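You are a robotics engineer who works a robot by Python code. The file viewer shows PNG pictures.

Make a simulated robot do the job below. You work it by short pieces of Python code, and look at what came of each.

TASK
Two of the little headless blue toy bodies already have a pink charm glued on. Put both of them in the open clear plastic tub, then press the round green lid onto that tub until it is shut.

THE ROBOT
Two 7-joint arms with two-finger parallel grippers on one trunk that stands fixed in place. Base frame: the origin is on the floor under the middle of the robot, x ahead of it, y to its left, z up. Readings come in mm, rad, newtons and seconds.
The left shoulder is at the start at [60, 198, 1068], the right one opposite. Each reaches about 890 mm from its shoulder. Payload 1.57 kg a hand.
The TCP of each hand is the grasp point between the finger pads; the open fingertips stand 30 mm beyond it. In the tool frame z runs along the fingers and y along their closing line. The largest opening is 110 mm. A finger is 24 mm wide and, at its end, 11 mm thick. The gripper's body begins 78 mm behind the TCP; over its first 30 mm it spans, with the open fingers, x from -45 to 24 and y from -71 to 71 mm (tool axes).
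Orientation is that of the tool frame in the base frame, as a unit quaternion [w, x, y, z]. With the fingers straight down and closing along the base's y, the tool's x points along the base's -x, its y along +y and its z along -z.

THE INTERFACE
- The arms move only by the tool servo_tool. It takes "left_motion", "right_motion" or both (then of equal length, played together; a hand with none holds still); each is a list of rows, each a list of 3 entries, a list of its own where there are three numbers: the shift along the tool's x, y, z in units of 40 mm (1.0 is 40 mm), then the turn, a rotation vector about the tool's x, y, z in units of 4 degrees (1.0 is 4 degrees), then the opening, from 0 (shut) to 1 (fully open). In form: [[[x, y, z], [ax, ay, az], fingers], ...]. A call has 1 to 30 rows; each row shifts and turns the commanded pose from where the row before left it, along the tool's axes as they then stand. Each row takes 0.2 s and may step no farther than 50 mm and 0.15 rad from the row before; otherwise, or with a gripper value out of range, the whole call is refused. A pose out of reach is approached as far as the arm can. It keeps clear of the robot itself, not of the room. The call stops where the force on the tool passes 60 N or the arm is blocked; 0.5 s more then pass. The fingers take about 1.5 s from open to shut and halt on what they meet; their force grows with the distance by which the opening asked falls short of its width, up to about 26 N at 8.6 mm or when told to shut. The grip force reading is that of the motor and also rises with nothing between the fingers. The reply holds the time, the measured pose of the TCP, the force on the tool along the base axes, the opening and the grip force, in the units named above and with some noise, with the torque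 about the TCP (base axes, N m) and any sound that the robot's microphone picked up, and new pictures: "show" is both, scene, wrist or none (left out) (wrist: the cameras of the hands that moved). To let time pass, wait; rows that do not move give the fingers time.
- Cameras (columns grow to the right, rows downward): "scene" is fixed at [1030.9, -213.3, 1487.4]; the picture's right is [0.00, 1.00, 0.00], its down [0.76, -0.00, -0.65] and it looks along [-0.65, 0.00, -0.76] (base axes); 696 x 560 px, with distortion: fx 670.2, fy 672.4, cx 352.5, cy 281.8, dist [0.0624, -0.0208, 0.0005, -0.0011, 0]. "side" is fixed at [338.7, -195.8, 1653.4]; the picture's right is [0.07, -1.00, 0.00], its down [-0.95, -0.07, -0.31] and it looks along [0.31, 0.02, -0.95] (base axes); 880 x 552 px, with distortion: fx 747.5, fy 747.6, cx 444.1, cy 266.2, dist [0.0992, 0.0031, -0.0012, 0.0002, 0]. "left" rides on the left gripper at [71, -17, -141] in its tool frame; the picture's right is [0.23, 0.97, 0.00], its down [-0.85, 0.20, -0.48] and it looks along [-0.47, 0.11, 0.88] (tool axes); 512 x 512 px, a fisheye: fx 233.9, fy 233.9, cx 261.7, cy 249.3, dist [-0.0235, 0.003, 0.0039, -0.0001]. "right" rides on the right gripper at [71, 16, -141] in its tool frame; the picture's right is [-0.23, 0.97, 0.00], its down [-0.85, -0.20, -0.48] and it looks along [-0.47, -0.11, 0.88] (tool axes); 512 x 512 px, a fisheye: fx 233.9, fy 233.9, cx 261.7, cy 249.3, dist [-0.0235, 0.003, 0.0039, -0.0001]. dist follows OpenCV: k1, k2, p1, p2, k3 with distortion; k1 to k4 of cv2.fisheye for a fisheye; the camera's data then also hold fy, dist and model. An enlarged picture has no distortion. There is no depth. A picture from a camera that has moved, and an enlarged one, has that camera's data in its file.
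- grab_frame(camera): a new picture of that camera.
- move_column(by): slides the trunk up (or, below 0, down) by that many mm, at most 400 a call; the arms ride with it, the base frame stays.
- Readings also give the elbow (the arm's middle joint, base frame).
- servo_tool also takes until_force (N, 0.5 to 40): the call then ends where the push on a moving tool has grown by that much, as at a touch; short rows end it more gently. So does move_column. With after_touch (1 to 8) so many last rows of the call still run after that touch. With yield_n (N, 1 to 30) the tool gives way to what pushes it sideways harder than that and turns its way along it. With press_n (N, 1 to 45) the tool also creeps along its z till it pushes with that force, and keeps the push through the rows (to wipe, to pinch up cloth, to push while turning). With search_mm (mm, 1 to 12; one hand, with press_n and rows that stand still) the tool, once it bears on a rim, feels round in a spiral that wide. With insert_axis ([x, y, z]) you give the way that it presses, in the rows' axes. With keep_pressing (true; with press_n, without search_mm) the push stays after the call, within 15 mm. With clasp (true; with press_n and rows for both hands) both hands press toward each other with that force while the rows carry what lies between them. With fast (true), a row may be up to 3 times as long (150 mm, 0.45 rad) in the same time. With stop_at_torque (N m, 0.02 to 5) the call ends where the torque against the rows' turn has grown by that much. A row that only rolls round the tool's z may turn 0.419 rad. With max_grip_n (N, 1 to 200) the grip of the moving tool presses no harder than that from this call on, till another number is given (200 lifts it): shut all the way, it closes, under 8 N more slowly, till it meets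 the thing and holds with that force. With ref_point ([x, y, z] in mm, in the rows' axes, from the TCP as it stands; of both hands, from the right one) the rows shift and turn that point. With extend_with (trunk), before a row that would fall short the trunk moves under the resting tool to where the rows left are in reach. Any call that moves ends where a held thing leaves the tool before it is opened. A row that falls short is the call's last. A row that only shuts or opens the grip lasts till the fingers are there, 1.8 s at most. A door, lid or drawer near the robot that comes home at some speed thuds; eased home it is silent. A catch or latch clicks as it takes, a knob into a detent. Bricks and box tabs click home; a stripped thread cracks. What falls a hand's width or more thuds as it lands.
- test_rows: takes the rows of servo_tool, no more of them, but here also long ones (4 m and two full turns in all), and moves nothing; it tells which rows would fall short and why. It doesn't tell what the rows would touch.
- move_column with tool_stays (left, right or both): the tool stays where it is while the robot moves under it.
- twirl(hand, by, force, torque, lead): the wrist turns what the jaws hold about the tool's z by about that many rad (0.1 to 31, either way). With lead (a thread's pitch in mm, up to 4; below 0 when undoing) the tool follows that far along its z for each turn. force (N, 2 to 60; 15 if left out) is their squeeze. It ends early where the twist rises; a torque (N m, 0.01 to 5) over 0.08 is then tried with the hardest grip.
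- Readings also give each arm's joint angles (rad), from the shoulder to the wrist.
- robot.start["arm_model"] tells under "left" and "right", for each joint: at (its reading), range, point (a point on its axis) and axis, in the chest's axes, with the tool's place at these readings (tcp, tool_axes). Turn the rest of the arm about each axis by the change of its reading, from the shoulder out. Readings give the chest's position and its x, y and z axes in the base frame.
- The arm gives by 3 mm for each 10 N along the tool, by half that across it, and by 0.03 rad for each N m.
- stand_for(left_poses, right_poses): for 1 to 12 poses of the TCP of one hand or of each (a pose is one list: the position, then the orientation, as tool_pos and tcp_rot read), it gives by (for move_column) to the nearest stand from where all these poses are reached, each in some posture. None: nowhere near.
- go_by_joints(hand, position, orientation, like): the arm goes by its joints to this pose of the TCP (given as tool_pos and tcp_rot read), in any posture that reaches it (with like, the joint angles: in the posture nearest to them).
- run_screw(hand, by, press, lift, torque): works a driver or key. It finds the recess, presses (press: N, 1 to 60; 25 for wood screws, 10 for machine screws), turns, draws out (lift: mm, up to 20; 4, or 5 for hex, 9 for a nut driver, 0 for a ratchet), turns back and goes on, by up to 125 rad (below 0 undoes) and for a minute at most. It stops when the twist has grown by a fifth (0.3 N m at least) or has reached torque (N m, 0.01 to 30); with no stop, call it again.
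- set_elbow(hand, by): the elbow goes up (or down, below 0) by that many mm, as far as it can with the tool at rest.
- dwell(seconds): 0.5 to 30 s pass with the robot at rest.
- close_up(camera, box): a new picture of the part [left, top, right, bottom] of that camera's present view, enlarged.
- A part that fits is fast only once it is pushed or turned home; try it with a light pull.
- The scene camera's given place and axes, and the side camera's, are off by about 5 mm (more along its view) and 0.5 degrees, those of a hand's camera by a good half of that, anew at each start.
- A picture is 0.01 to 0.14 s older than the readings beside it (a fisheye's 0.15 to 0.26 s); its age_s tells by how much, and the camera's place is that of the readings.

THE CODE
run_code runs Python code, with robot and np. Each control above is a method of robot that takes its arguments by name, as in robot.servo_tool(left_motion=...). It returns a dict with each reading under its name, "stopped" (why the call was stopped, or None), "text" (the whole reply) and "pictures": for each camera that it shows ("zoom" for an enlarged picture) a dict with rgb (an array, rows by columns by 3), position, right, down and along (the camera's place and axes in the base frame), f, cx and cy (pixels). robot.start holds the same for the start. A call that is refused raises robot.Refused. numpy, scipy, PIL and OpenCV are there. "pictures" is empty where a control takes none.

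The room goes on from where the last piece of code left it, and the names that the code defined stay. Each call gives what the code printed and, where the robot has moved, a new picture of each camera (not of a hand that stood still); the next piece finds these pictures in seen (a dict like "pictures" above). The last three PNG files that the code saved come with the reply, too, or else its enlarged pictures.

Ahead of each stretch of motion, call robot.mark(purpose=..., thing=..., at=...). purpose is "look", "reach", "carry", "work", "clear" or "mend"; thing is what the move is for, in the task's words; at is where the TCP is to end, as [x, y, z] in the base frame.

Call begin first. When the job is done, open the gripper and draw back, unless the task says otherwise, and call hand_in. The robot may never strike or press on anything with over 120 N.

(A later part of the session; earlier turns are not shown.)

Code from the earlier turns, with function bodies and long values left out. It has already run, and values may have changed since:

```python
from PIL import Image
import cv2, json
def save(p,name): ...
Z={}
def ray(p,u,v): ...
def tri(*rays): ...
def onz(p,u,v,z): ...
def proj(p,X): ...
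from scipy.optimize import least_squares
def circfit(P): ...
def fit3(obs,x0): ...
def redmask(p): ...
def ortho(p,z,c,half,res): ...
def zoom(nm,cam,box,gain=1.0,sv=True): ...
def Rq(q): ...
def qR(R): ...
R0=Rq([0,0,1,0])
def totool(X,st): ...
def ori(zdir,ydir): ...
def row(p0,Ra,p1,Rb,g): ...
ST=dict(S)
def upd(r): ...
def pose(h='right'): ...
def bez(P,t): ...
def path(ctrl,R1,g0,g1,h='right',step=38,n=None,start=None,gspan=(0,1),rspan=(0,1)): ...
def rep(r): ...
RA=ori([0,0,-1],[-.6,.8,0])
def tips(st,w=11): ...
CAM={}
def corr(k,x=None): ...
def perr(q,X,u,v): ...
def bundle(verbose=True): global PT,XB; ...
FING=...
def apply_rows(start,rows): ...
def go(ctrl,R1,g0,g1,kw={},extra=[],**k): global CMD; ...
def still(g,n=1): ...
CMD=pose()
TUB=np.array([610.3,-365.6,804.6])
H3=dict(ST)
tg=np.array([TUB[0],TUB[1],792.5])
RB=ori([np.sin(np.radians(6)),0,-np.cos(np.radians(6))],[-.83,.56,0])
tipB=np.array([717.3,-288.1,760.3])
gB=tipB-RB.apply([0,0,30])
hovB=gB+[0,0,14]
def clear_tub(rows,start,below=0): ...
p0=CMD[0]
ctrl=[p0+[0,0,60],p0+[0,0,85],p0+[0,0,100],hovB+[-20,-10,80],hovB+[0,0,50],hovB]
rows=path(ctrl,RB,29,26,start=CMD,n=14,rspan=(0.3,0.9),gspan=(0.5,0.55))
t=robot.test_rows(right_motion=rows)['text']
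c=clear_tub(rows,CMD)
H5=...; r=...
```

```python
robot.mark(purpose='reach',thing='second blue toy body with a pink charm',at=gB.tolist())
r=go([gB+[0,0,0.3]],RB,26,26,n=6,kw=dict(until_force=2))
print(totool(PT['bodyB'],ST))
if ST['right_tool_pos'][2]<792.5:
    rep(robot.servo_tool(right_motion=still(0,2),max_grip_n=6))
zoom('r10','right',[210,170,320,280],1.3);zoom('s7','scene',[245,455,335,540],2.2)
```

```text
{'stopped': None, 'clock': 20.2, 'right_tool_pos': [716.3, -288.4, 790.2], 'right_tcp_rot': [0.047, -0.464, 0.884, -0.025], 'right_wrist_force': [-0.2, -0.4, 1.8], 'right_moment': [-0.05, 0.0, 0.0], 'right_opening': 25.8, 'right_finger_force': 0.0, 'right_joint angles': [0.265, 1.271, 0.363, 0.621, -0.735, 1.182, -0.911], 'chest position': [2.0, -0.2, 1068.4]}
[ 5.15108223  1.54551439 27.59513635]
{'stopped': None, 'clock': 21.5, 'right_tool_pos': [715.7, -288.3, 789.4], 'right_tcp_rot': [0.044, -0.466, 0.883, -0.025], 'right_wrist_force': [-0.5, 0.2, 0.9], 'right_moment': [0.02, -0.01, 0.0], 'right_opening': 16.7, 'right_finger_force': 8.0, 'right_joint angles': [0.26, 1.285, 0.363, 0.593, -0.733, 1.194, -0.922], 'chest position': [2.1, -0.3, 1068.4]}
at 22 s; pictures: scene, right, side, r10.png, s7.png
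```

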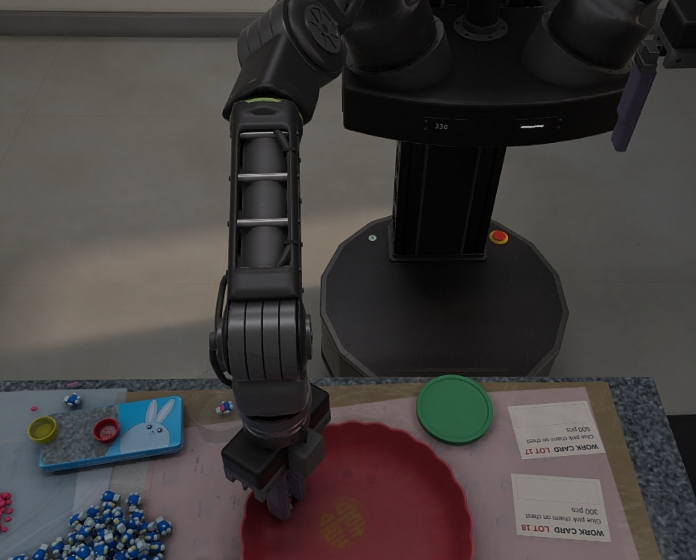

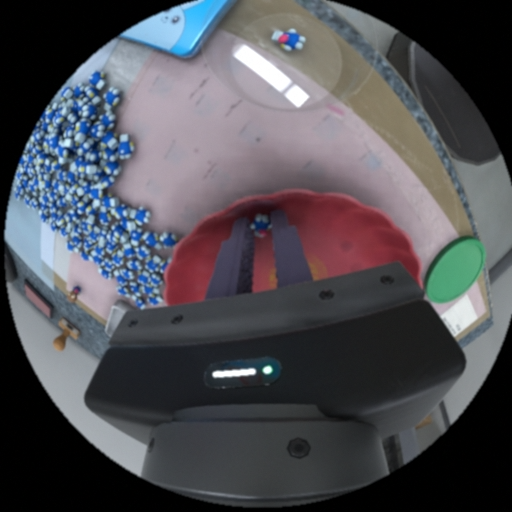

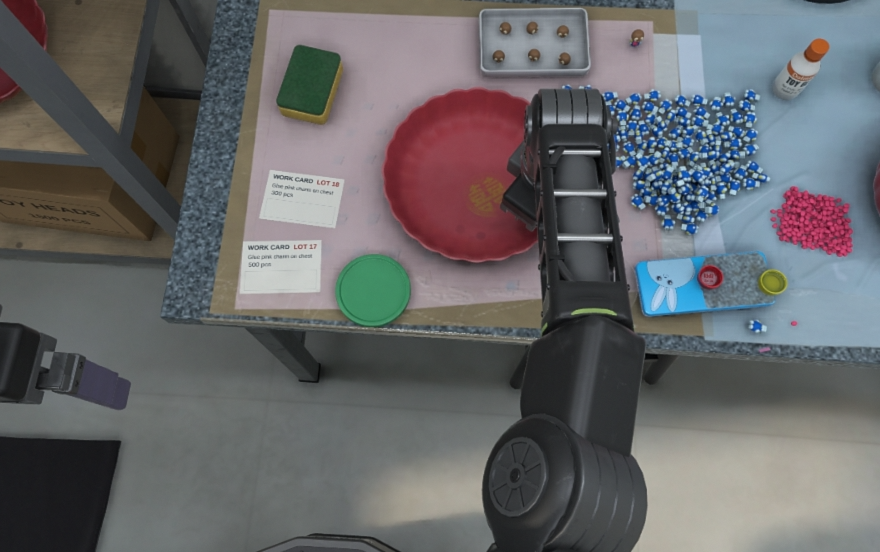

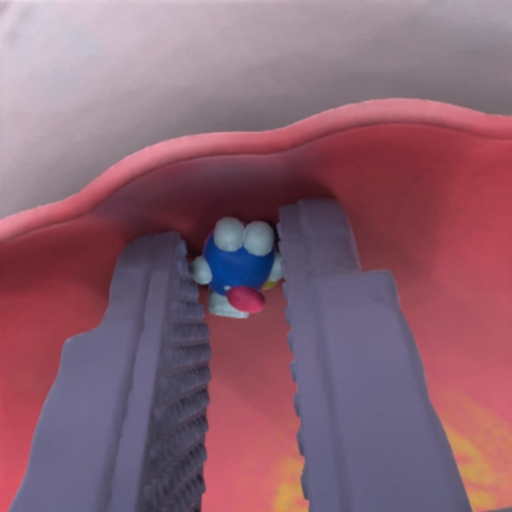

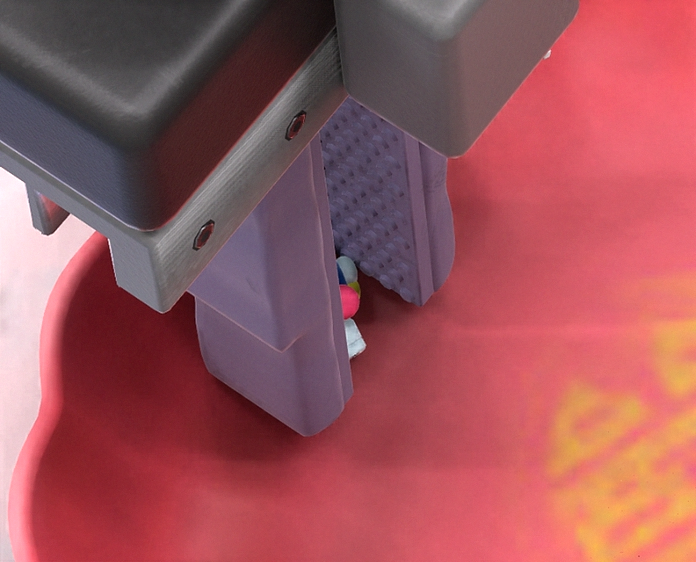

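```python
for uv in[(258,256),(243,282),(262,288),(284,279)]: 
    X=onz(corr('r8'),*uv,761);print(X.round(1),(X-TUB)[:2]@[.8,.6])
tg=np.array([TUB[0]+13*.8,TUB[1]+13*.6,792.5]);p0=CMD[0]
ctrl=[p0+[0,0,60],p0+[0,0,80],p0+[-10,-8,95],tg+[0,0,100],tg+[0,0,85],tg+[0,0,70],tg+[0,0,48]]
kw=dict(n=14,rspan=(0.2,0.8))
rows=path(ctrl,RA,0,0,start=CMD,**kw)
t=robot.test_rows(right_motion=rows)['text'];c=clear_tub(rows,CMD,6);print(t,c)
if 'every row' in t and c>5:
    robot.mark(purpose='carry',thing='second blue toy body with a pink charm',at=tg.tolist())
    r=go(ctrl,RA,0,0,**kw);H6=dict(ST)
    zoom('r11','right',[180,140,340,300],1.2);zoom('s8','scene',[175,340,290,460],2.0);CAM.update(r11='right',s8='scene')
    print(proj(corr('s8'),tips(ST)).round(0).tolist())
```

```text
[ 599.4 -371.4  761. ] -12.179671281911055
[ 608.1 -372.3  761. ] -5.729192478344362
[ 607.7 -366.6  761. ] -2.6888654845279576
[ 602.8 -362.   761. ] -3.855837089382238
every row is in reach 10.631844595250508
{'stopped': 'stopped in row 7 (right hand): the held thing left the tool; the commanded pose is now the measured one', 'clock': 23.5, 'right_tool_pos': [689.9, -307.8, 869.2], 'right_tcp_rot': [0.026, -0.405, 0.914, -0.011], 'right_wrist_force': [-0.5, -0.3, 0.3], 'right_moment': [-0.02, 0.01, 0.04], 'right_opening': 0.1, 'right_finger_force': 7.5, 'right_joint angles': [0.272, 1.077, 0.354, 0.744, -0.679, 1.304, -0.787], 'chest position': [2.0, -0.3, 1068.4]}
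[[470.0, 469.0], [537.0, 528.0], [470.0, 470.0], [537.0, 528.0]]
at 24 s; pictures: scene, right, side, r11.png, s8.png
```

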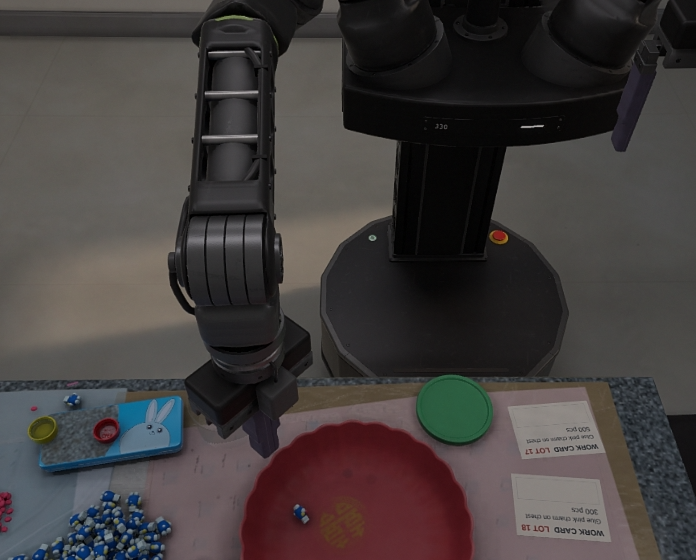

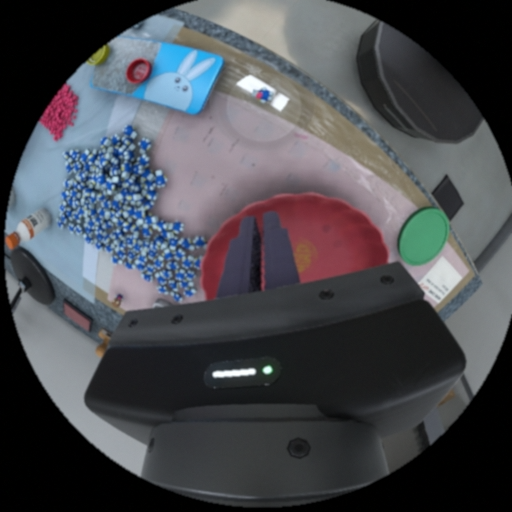

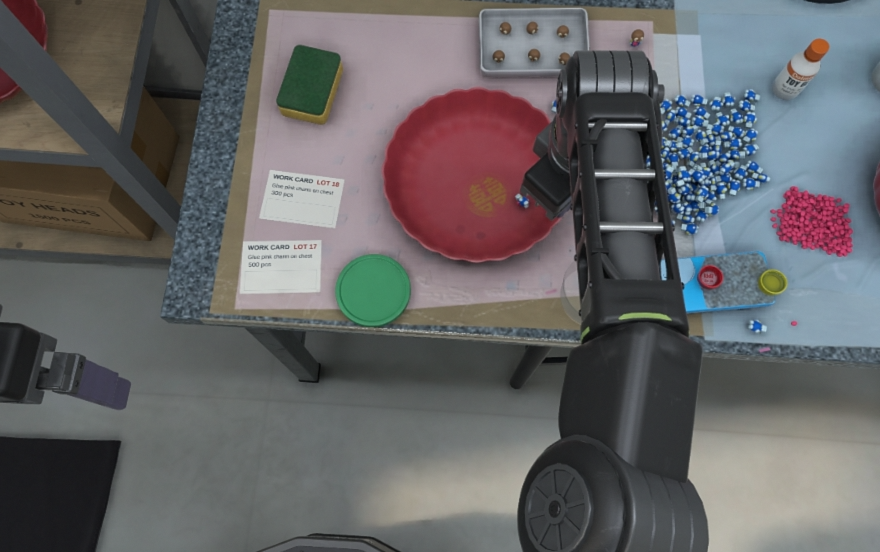

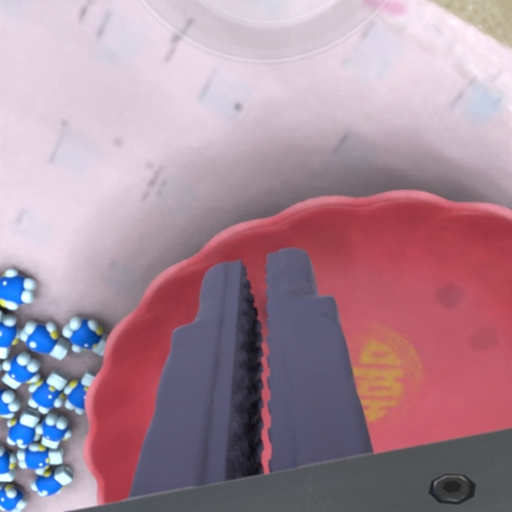

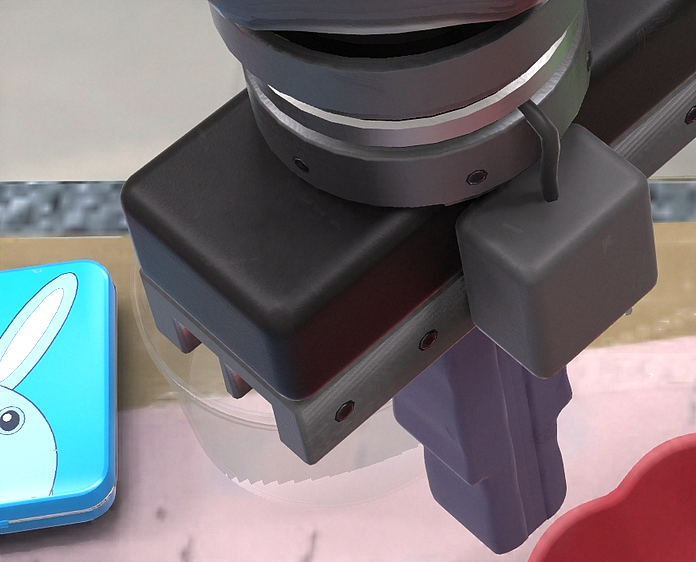

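```python
print(r['text'])
zoom('a3','side',[490,170,560,235]);zoom('b3','scene',[266,478,336,548],1.8);CAM.update(a3='side',b3='scene')
```

```text
clock: 23.5
left_tool_pos: [419.1, 141.2, 1045.7]
left_tcp_rot: [0.0, 0.0, 1.0, 0.0]
left_wrist_force: [0.1, 0.2, 0.6]
left_moment: [-0.04, 0.0, 0.01]
left_opening: 110.1
left_finger_force: 0.1
left_joint angles: [-0.766, 0.098, -0.442, 1.941, -0.305, 1.241, 0.443]
left_elbow: [117.6, 274.1, 1366.5]
right_tool_pos: [689.9, -307.8, 869.2]
right_tcp_rot: [0.026, -0.405, 0.914, -0.011]
right_wrist_force: [-0.5, -0.3, 0.3]
right_moment: [-0.02, 0.01, 0.04]
right_opening: 0.1
right_finger_force: 7.5
right_joint angles: [0.272, 1.077, 0.354, 0.744, -0.679, 1.304, -0.787]
right_elbow: [342.0, -298.1, 1157.6]
right joints allow a turn about the tool's z of: [4.014, -2.269]
trunk travel left (down, up): [-517.0, 73.0]
chest position: [2.0, -0.3, 1068.4]
chest axes: [[1.0, 0.0, -0.0019], [0.0, 1.0, 0.0003], [0.0019, -0.0003, 1.0]]
stopped in row 7 (right hand): the held thing left the tool; the commanded pose is now the measured one
at 24 s; pictures: a3.png, b3.png
```

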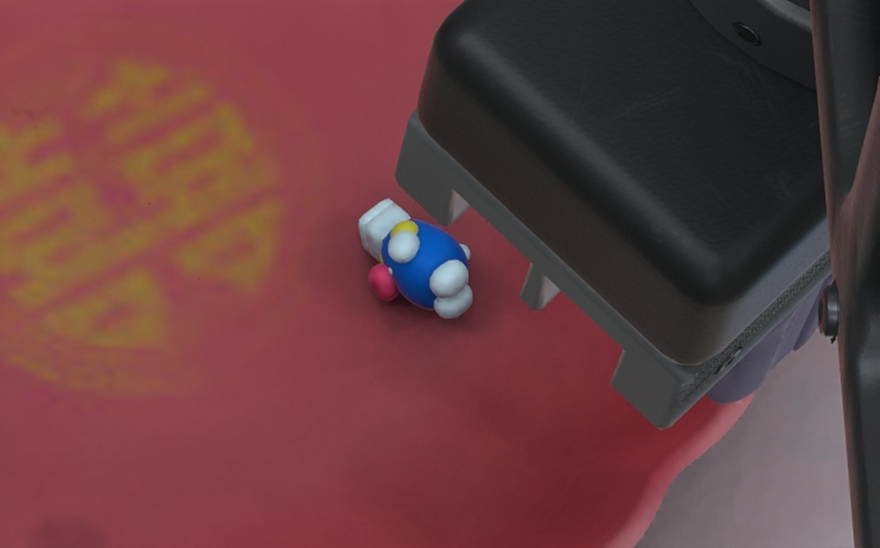

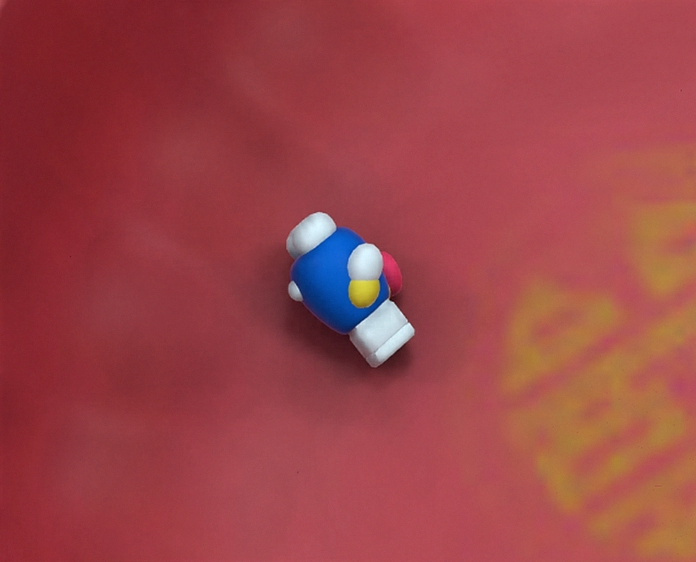

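```python
a,b=corr('a3'),corr('b3')
B2={k:tri(ray(a,*u),ray(b,*v)) for k,(u,v) in dict(body=((425,263),(340,281)),hand=((404,247),(365,262)),footU=((449,278),(315,231)),neck=((376,216),(393,345)),tail=((462,253),(297,291)),charm=((384,282),(385,273)),nc1=((389,199),(375,365)),nc2=((360,219),(414,329))).items()}
for k,v in B2.items(): print(k,v)
```

```text
body (array([ 730.5, -274.6,  761. ]), [0.0, 0.0])
hand (array([ 730.3, -270.8,  767. ]), [0.0, 0.0])
footU (array([ 725.8, -277.8,  766.5]), [0.0, 0.0])
neck (array([ 738.6, -267. ,  759.3]), [0.1, 0.1])
tail (array([ 732.2, -280.2,  761.8]), [0.0, 0.0])
charm (array([ 728.2, -268.7,  758. ]), [0.0, 0.0])
nc1 (array([ 741.5, -269.1,  759.6]), [0.3, 0.3])
nc2 (array([ 737.2, -264.3,  761.1]), [0.0, 0.0])
at 24 s; pictures: none, as the robot has not moved
```

```python
RC=ori([0.10,-0.16,-0.982],[.73,.68,-0.035]);print(RC.as_matrix().round(3))
bc=np.array([730.4,-274.7,761.])
tipC=bc-RC.apply([2.5,0,0]);tipC=tipC+RC.apply([0,0,1])*(tipC[2]-757.0)/0.982
gC=tipC-RC.apply([0,0,30]);hovC=gC-RC.apply([0,0,18]);print(tipC,gC,hovC)
ctrl=[hovC+[-5,3,35],hovC];kw=dict(n=20,gspan=(0.0,0.5))
rows=path(ctrl,RC,0,31,start=CMD,**kw)
t=robot.test_rows(right_motion=rows+[[[0,0,18/40],[0,0,0],.3]])['text'];print(t)
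if 'every row' in t:
    robot.mark(purpose='mend',thing='second blue toy body with a pink charm',at=gC.tolist())
    r=go(ctrl,RC,0,31,**kw);H7=dict(ST)
    zoom('r12','right',[210,170,320,280],1.3);zoom('s9','scene',[255,465,345,550],2.2);zoom('t4','side',[480,160,570,235],1.5);CAM.update(r12='right',s9='scene',t4='side')
    for k in('r12','s9','t4'): print(k,proj(corr(k),tips(ST)).round(0).tolist())
    print(proj(corr('r12'),[B2[k][0] for k in('body','hand','neck','charm')]),totool(bc,ST))
```

```text
[[-0.675  0.731  0.1  ]
 [ 0.715  0.681 -0.16 ]
 [-0.185 -0.036 -0.982]]
[ 732.54087825 -277.2137443   756.9998304 ] [ 729.54076425 -272.41356189  786.46094995] [ 727.74069584 -269.53345244  804.13762167]
every row is in reach
{'stopped': None, 'clock': 28.0, 'right_tool_pos': [728.4, -270.3, 804.5], 'right_tcp_rot': [0.078, 0.397, 0.913, -0.054], 'right_wrist_force': [-0.3, 0.9, -0.3], 'right_moment': [-0.04, -0.01, 0.02], 'right_opening': 30.5, 'right_finger_force': 0.1, 'right_joint angles': [0.068, 1.367, 0.035, 0.426, -0.565, 1.251, 0.895], 'chest position': [2.2, -0.1, 1068.4]}
r12 [[317.0, 213.0], [340.0, 322.0], [151.0, 250.0], [182.0, 356.0]]
s9 [[452.0, 317.0], [348.0, 399.0], [330.0, 182.0], [226.0, 260.0]]
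t4 [[334.0, 245.0], [429.0, 164.0], [449.0, 367.0], [544.0, 285.0]]
[[243.42672939 242.24376893]
 [253.00088265 243.70756622]
 [299.15511203 225.92936381]
 [248.17843465 206.02559304]] [ 3.56191478  0.07374767 43.62244061]
at 28 s; pictures: scene, right, side, r12.png, s9.png, t4.png
```

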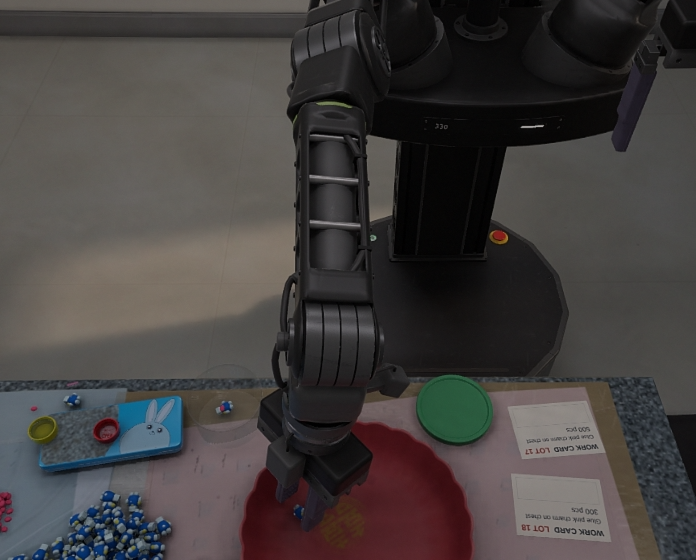

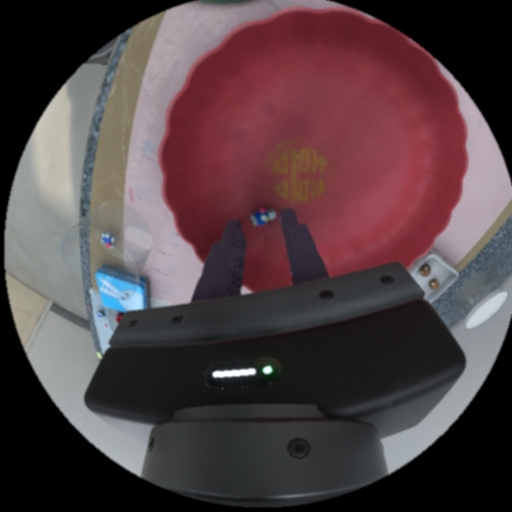

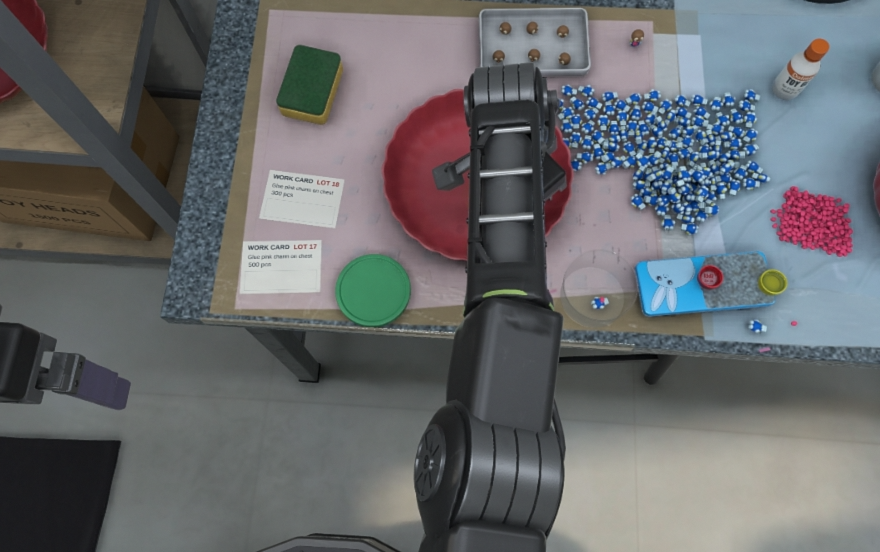

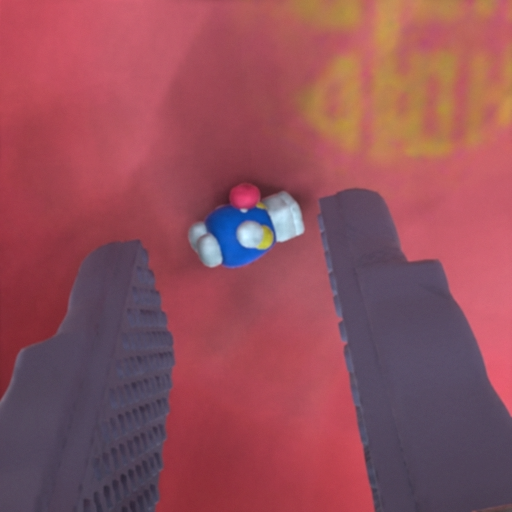

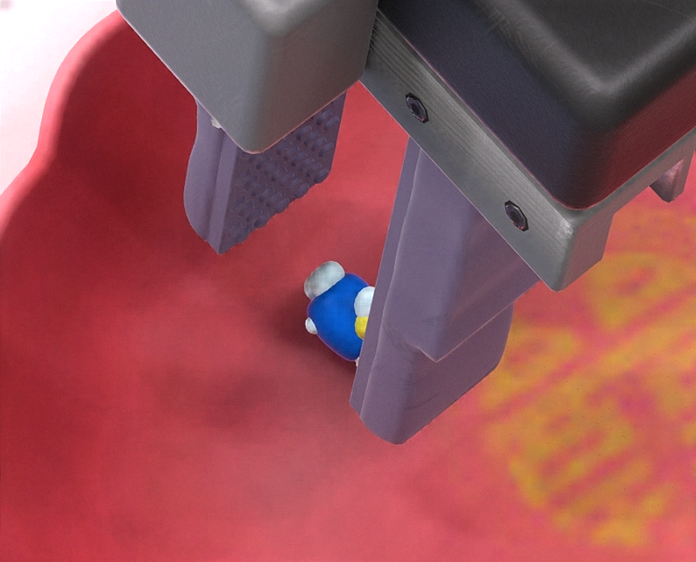

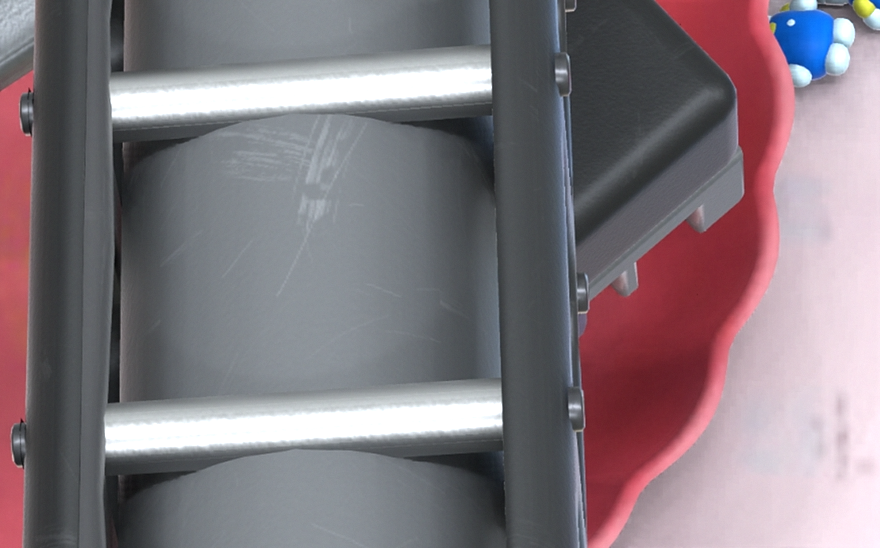

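```python
zoom('c2','side',[555,240,645,335]);zoom('d2','scene',[180,358,275,452],1.8,sv=False);CAM.update(c2='side',d2='scene')
robot.mark(purpose='mend',thing='second blue toy body with a pink charm',at=gC.tolist())
r=go([gC],RC,31,31,n=8,kw=dict(until_force=2))
print(totool(bc,ST))
if ST['right_tool_pos'][2]<788.5:
    rep(robot.servo_tool(right_motion=still(0,3),max_grip_n=6))
zoom('r13','right',[210,170,320,280],1.3);zoom('s10','scene',[255,465,345,550],2.2)
```

```text
{'stopped': None, 'clock': 29.8, 'right_tool_pos': [729.2, -271.8, 787.3], 'right_tcp_rot': [0.078, 0.397, 0.913, -0.054], 'right_wrist_force': [-0.1, -0.1, 0.6], 'right_moment': [0.01, 0.04, 0.01], 'right_opening': 30.5, 'right_finger_force': 0.0, 'right_joint angles': [0.079, 1.443, 0.035, 0.323, -0.562, 1.269, 0.867], 'chest position': [2.2, -0.1, 1068.4]}
[ 1.98794675 -0.12496016 26.41159694]
{'stopped': None, 'clock': 32.0, 'right_tool_pos': [729.3, -271.1, 786.8], 'right_tcp_rot': [0.076, 0.396, 0.913, -0.055], 'right_wrist_force': [-0.4, 0.9, 1.3], 'right_moment': [0.01, -0.04, 0.0], 'right_opening': 22.5, 'right_finger_force': 7.9, 'right_joint angles': [0.079, 1.438, 0.037, 0.335, -0.564, 1.265, 0.871], 'chest position': [2.1, -0.1, 1068.4]}
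at 32 s; pictures: scene, right, side, c2.png, r13.png, s10.png
```

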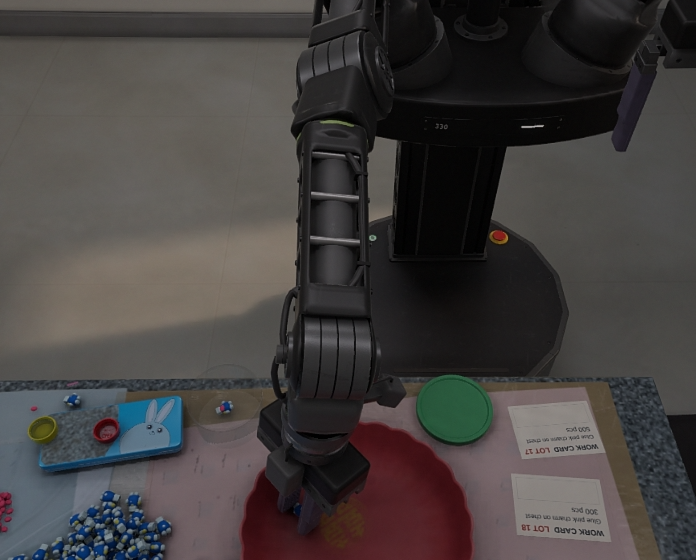

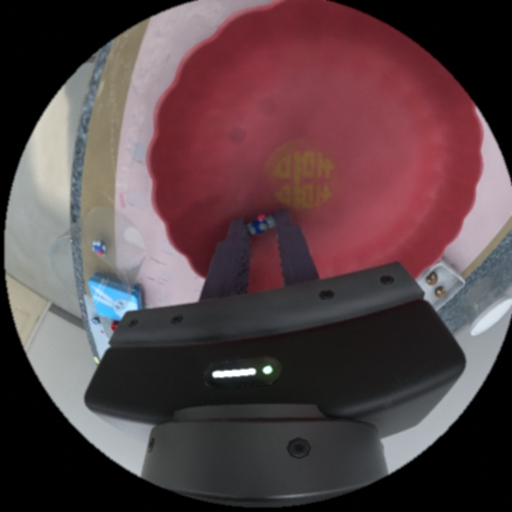

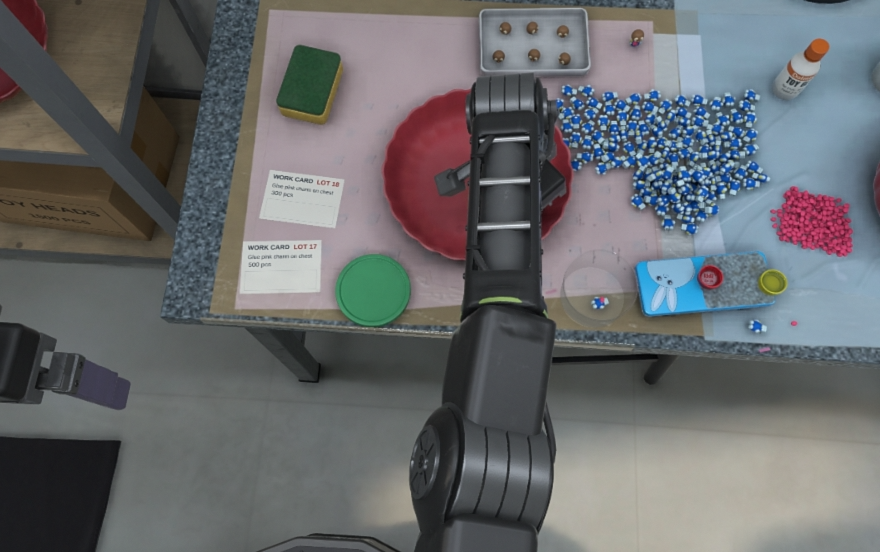

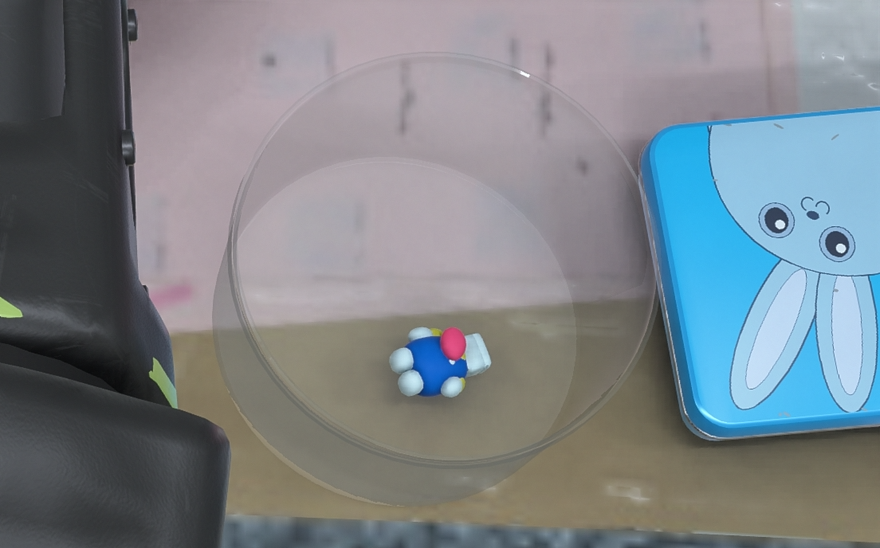

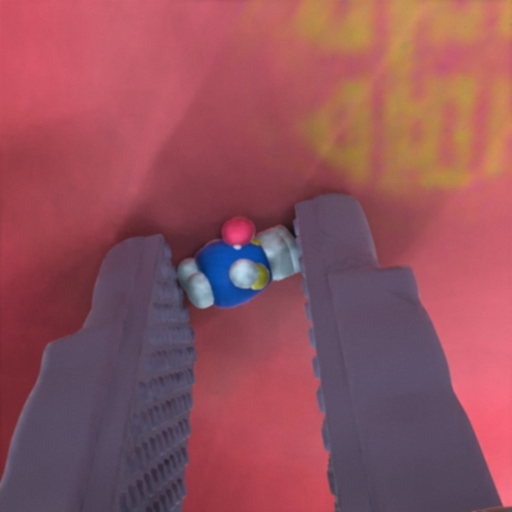

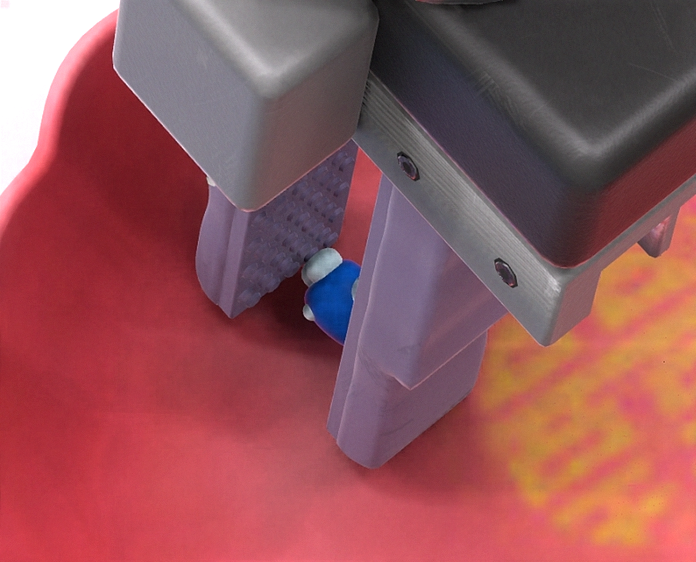

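```python
for uv,z in[((435,365),760),((453,328),765),((478,334),759),((420,328),759)]: print(onz(corr('c2'),*uv,z).round(1))
tg=np.array([TUB[0]+10,TUB[1],789.5]);p0=CMD[0]
ctrl=[p0+[-8,4,55],p0+[-15,0,80],p0+[-30,-15,90],tg+[5,5,100],tg+[0,0,88],tg+[0,0,75],tg+[0,0,54]]
kw=dict(n=16,rspan=(0.12,0.9))
rows=path(ctrl,R0,0,0,start=CMD,**kw)
t=robot.test_rows(right_motion=rows)['text'];c=clear_tub(rows,CMD,6);print(t,c,max(np.linalg.norm(x[1]) for x in rows)*4)
if 'every row' in t and c>3:
    robot.mark(purpose='carry',thing='second blue toy body with a pink charm',at=tg.tolist())
    r=go(ctrl,R0,0,0,**kw);H8=dict(ST)
    zoom('r14','right',[180,140,340,300],1.2);zoom('s11','scene',[175,340,290,460],2.0);CAM.update(r14='right',s11='scene')
    print(proj(corr('s11'),tips(ST)).round(0).tolist())
```

```text
[ 599.7 -372.5  760. ]
[ 606.8 -375.3  765. ]
[ 607.6 -381.9  759. ]
[ 608.1 -369.4  759. ]
every row is in reach 14.104794088488166 5.7424475210212345
{'stopped': None, 'clock': 36.2, 'right_tool_pos': [620.3, -366.1, 843.4], 'right_tcp_rot': [-0.001, 0.002, 1.0, 0.0], 'right_wrist_force': [0.4, 0.1, -0.5], 'right_moment': [-0.02, 0.0, 0.03], 'right_opening': 22.5, 'right_finger_force': 7.8, 'right_joint angles': [0.393, 0.867, 0.237, 1.122, -0.579, 1.143, -0.003], 'chest position': [1.9, -0.6, 1068.4]}
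[[350.0, 242.0], [339.0, 321.0], [258.0, 242.0], [246.0, 321.0]]
at 36 s; pictures: scene, right, side, r14.png, s11.png
```

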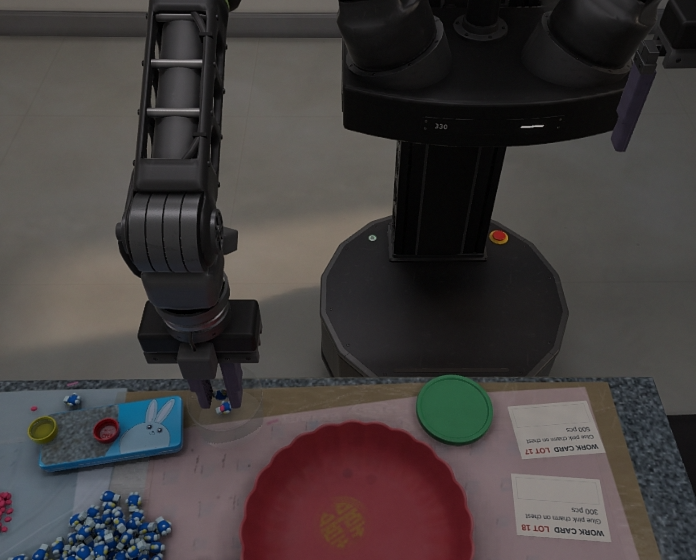

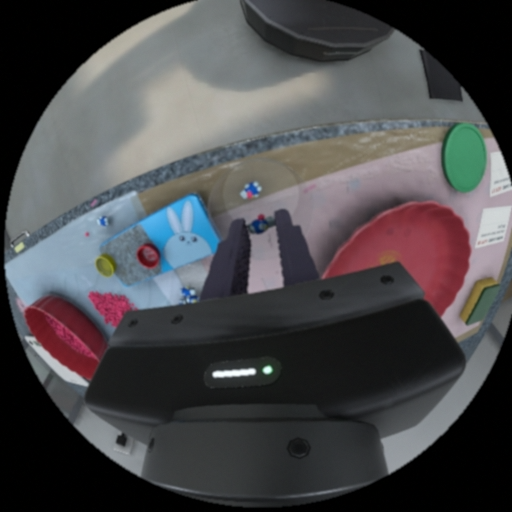

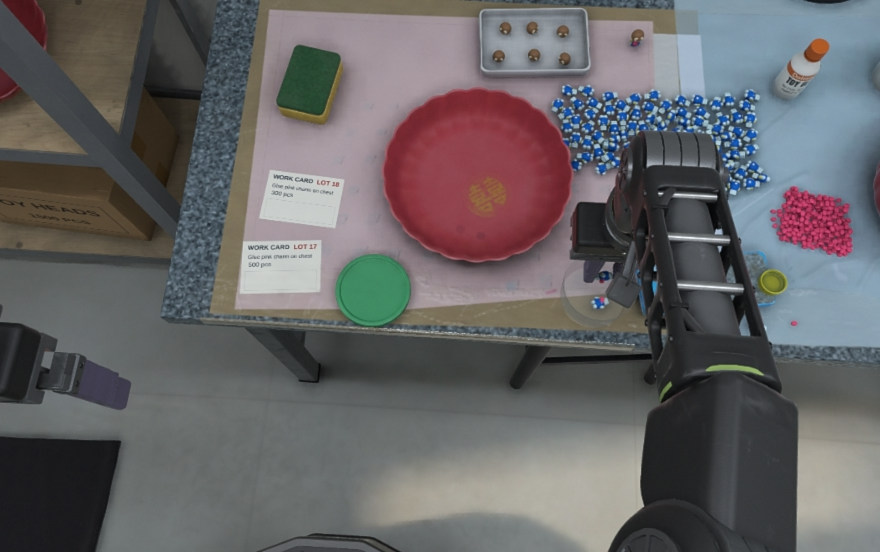

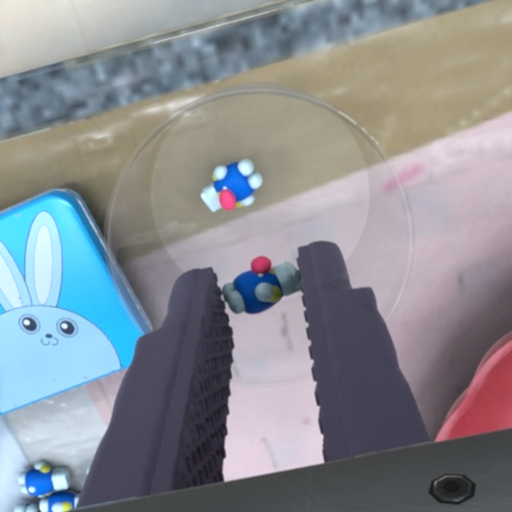

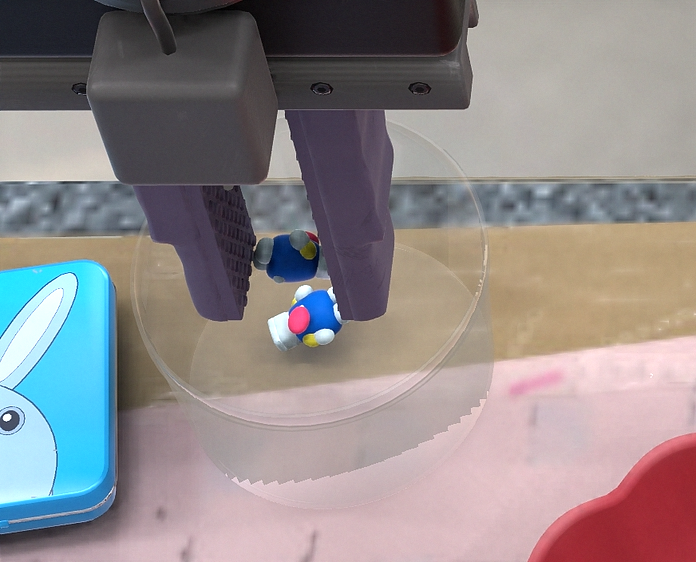

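```python
zoom('t5','side',[555,240,645,335],1.3);CAM['t5']='side';print(proj(corr('t5'),tips(ST)).round(0).tolist())
P=[robot.grab_frame(camera='right') for i in range(4)]
print([k for k in P[0]],[p['pictures']['right']['position'] for p in P],Z['r14']['position'])
tg=np.array([TUB[0]+11,TUB[1],790.5])
robot.mark(purpose='carry',thing='second blue toy body with a pink charm',at=tg.tolist())
r=go([tg],R0,0,0,n=7)
if r['stopped'] is None and np.linalg.norm(r['right_wrist_force'])<2.5:
    robot.mark(purpose='clear',thing='second blue toy body with a pink charm',at=tg.tolist())
    rep(robot.servo_tool(right_motion=still(27.5,2)))
zoom('r15','right',[180,140,340,300],1.2);CAM['r15']='right'
```

```text
[[400.0, 245.0], [401.0, 143.0], [511.0, 252.0], [510.0, 150.0]]
['stopped', 'text', 'taken', 'pictures'] [array([ 549.5, -348. ,  983.4]), array([ 549.5, -348. ,  983.4]), array([ 549.5, -348. ,  983.4]), array([ 549.5, -348. ,  983.4])] [ 549.5 -348.   983.4]
{'stopped': None, 'clock': 37.8, 'right_tool_pos': [622.2, -364.9, 791.3], 'right_tcp_rot': [-0.001, 0.002, 1.0, 0.0], 'right_wrist_force': [-0.2, -0.6, 0.0], 'right_moment': [0.0, -0.02, 0.02], 'right_opening': 22.5, 'right_finger_force': 8.1, 'right_joint angles': [0.405, 0.956, 0.209, 1.11, -0.592, 1.058, 0.0], 'chest position': [1.9, -0.6, 1068.4]}
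{'stopped': None, 'clock': 38.8, 'right_tool_pos': [620.8, -365.4, 791.3], 'right_tcp_rot': [-0.001, 0.002, 1.0, 0.0], 'right_wrist_force': [0.7, 0.9, 0.0], 'right_moment': [0.02, 0.02, 0.02], 'right_opening': 27.5, 'right_finger_force': 0.0, 'right_joint angles': [0.405, 0.956, 0.209, 1.11, -0.592, 1.059, 0.0], 'chest position': [1.9, -0.5, 1068.4]}
at 39 s; pictures: scene, right, side, t5.png, r15.png
```

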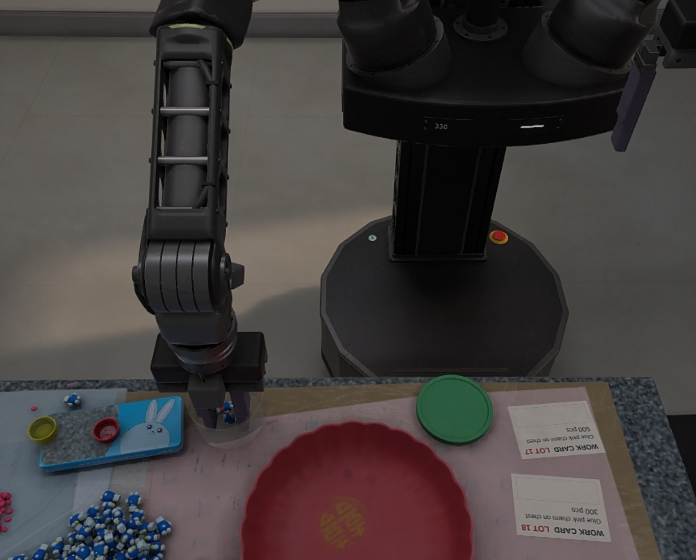

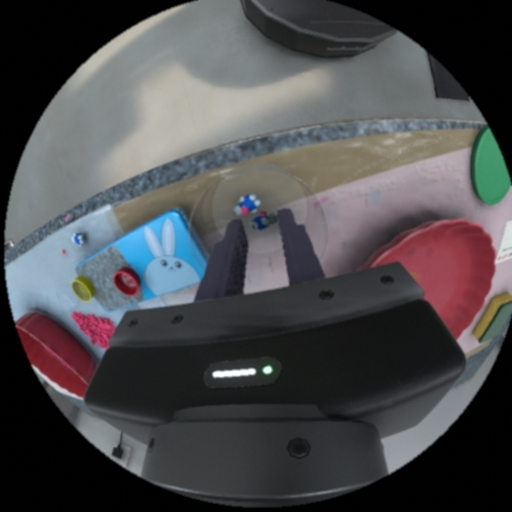

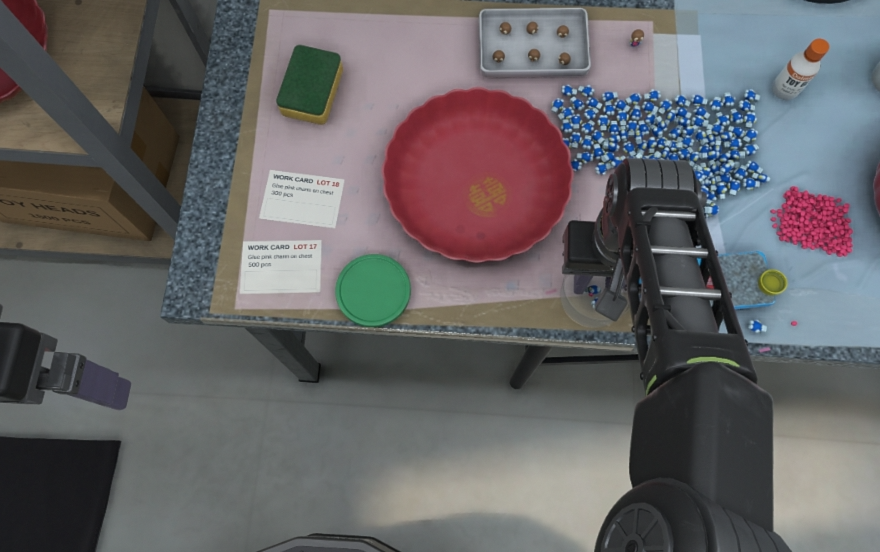

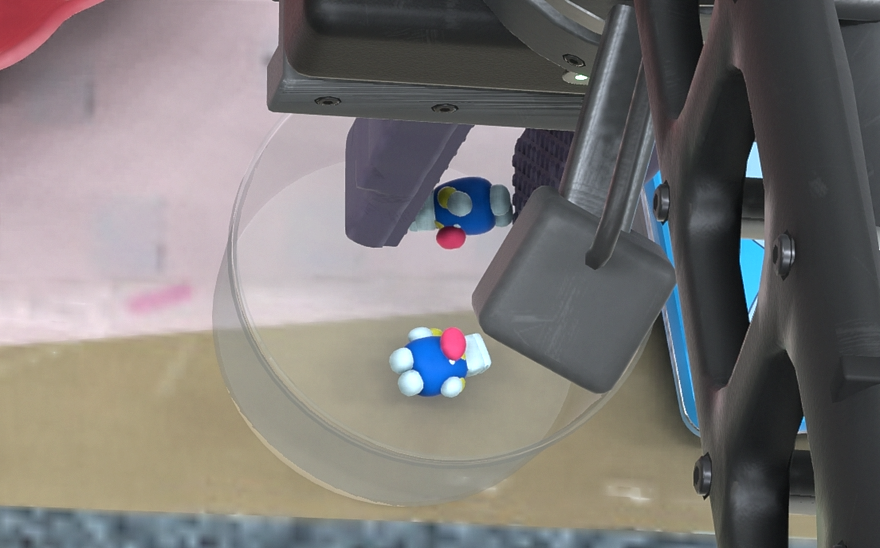

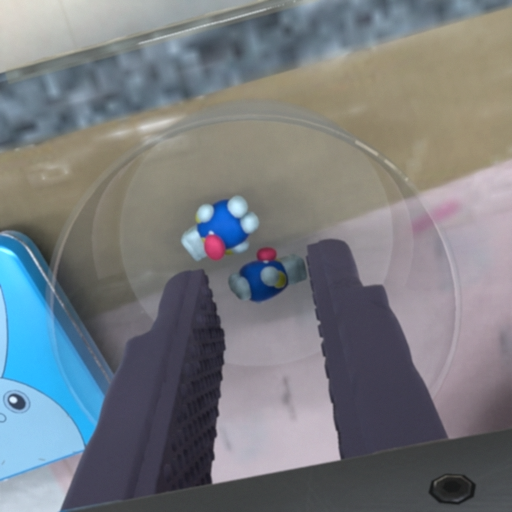

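```python
FING+=[('t5',H8,'right',1,1,398,245),('s11',H8,'right',-1,1,340,320),('s11',H8,'right',-1,-1,243,320),('s5',H3,'right',-1,1,370,244),('s5',H3,'right',-1,-1,282,298),
('s6',H5,'right',-1,1,435,241),('s6',H5,'right',1,1,322,170),('s6',H5,'right',-1,-1,330,369),('s9',H7,'right',-1,-1,221,254),('s9',H7,'right',1,-1,330,174),('s9',H7,'right',-1,1,350,401)]
bundle(False);print(XB[:21].round(2),PT['pink'],PT['lidc'])
def gmask(p):
    im=p['rgb'].astype(float);m=((im[...,1]>1.35*im[...,0])&(im[...,1]>1.15*im[...,2])&(im[...,1]>20)).astype(np.uint8)
    cs,_=cv2.findContours(m,cv2.RETR_EXTERNAL,cv2.CHAIN_APPROX_NONE);return max(cs,key=cv2.contourArea)[:,0].astype(float)
th=np.linspace(0,2*np.pi,180,endpoint=False)
def circ(c,r,z): return np.c_[c[0]+r*np.cos(th),c[1]+r*np.sin(th),np.full(len(th),z)]
D=np.c_[np.cos(th[::5]),np.sin(th[::5])]
def lidres(x,keys):
    o=[]
    for k in keys:
        q=corr(k);uv=proj(q,np.r_[circ(x,x[2],x[3]),circ(x,x[2],x[4])]);c=gmask(Z[k])
        o+=list(((uv@D.T).max(0)-(c@D.T).max(0)-.5)*np.linalg.norm(q['position']-[x[0],x[1],x[3]])/q['f'])
    return np.array(o)
s=least_squares(lidres,[600,-90,47,751,760],args=(['e','f2'],));print(s.x.round(2),s.fun.std());LID=s.x
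im=np.clip((Z['d2']['rgb'].astype(float)-50)*3.5,0,255).astype(np.uint8);Image.fromarray(im).resize((1392,1124),Image.BICUBIC).save('d2.png')
im=np.clip((Z['c2']['rgb'][30:530,190:690].astype(float)-80)*2.8,0,255).astype(np.uint8);Image.fromarray(im).resize((1000,1000),Image.BICUBIC).save('c2.png')
```

```text
[-3.07 -5.17  5.42  0.14 -0.03  0.2  -1.27 -2.02 -3.41  0.02  0.23  0.24
 -2.34  0.31 -1.11  0.23  0.13  0.32 11.16  0.79 -0.15] [ 613.68047759 -314.24786241  750.67803088] [600.28691981 -90.47178857 757.57300348]
[599.7  -90.8   46.79 752.13 759.78] 0.30588056660416413
at 39 s; pictures: d2.png, c2.png
```

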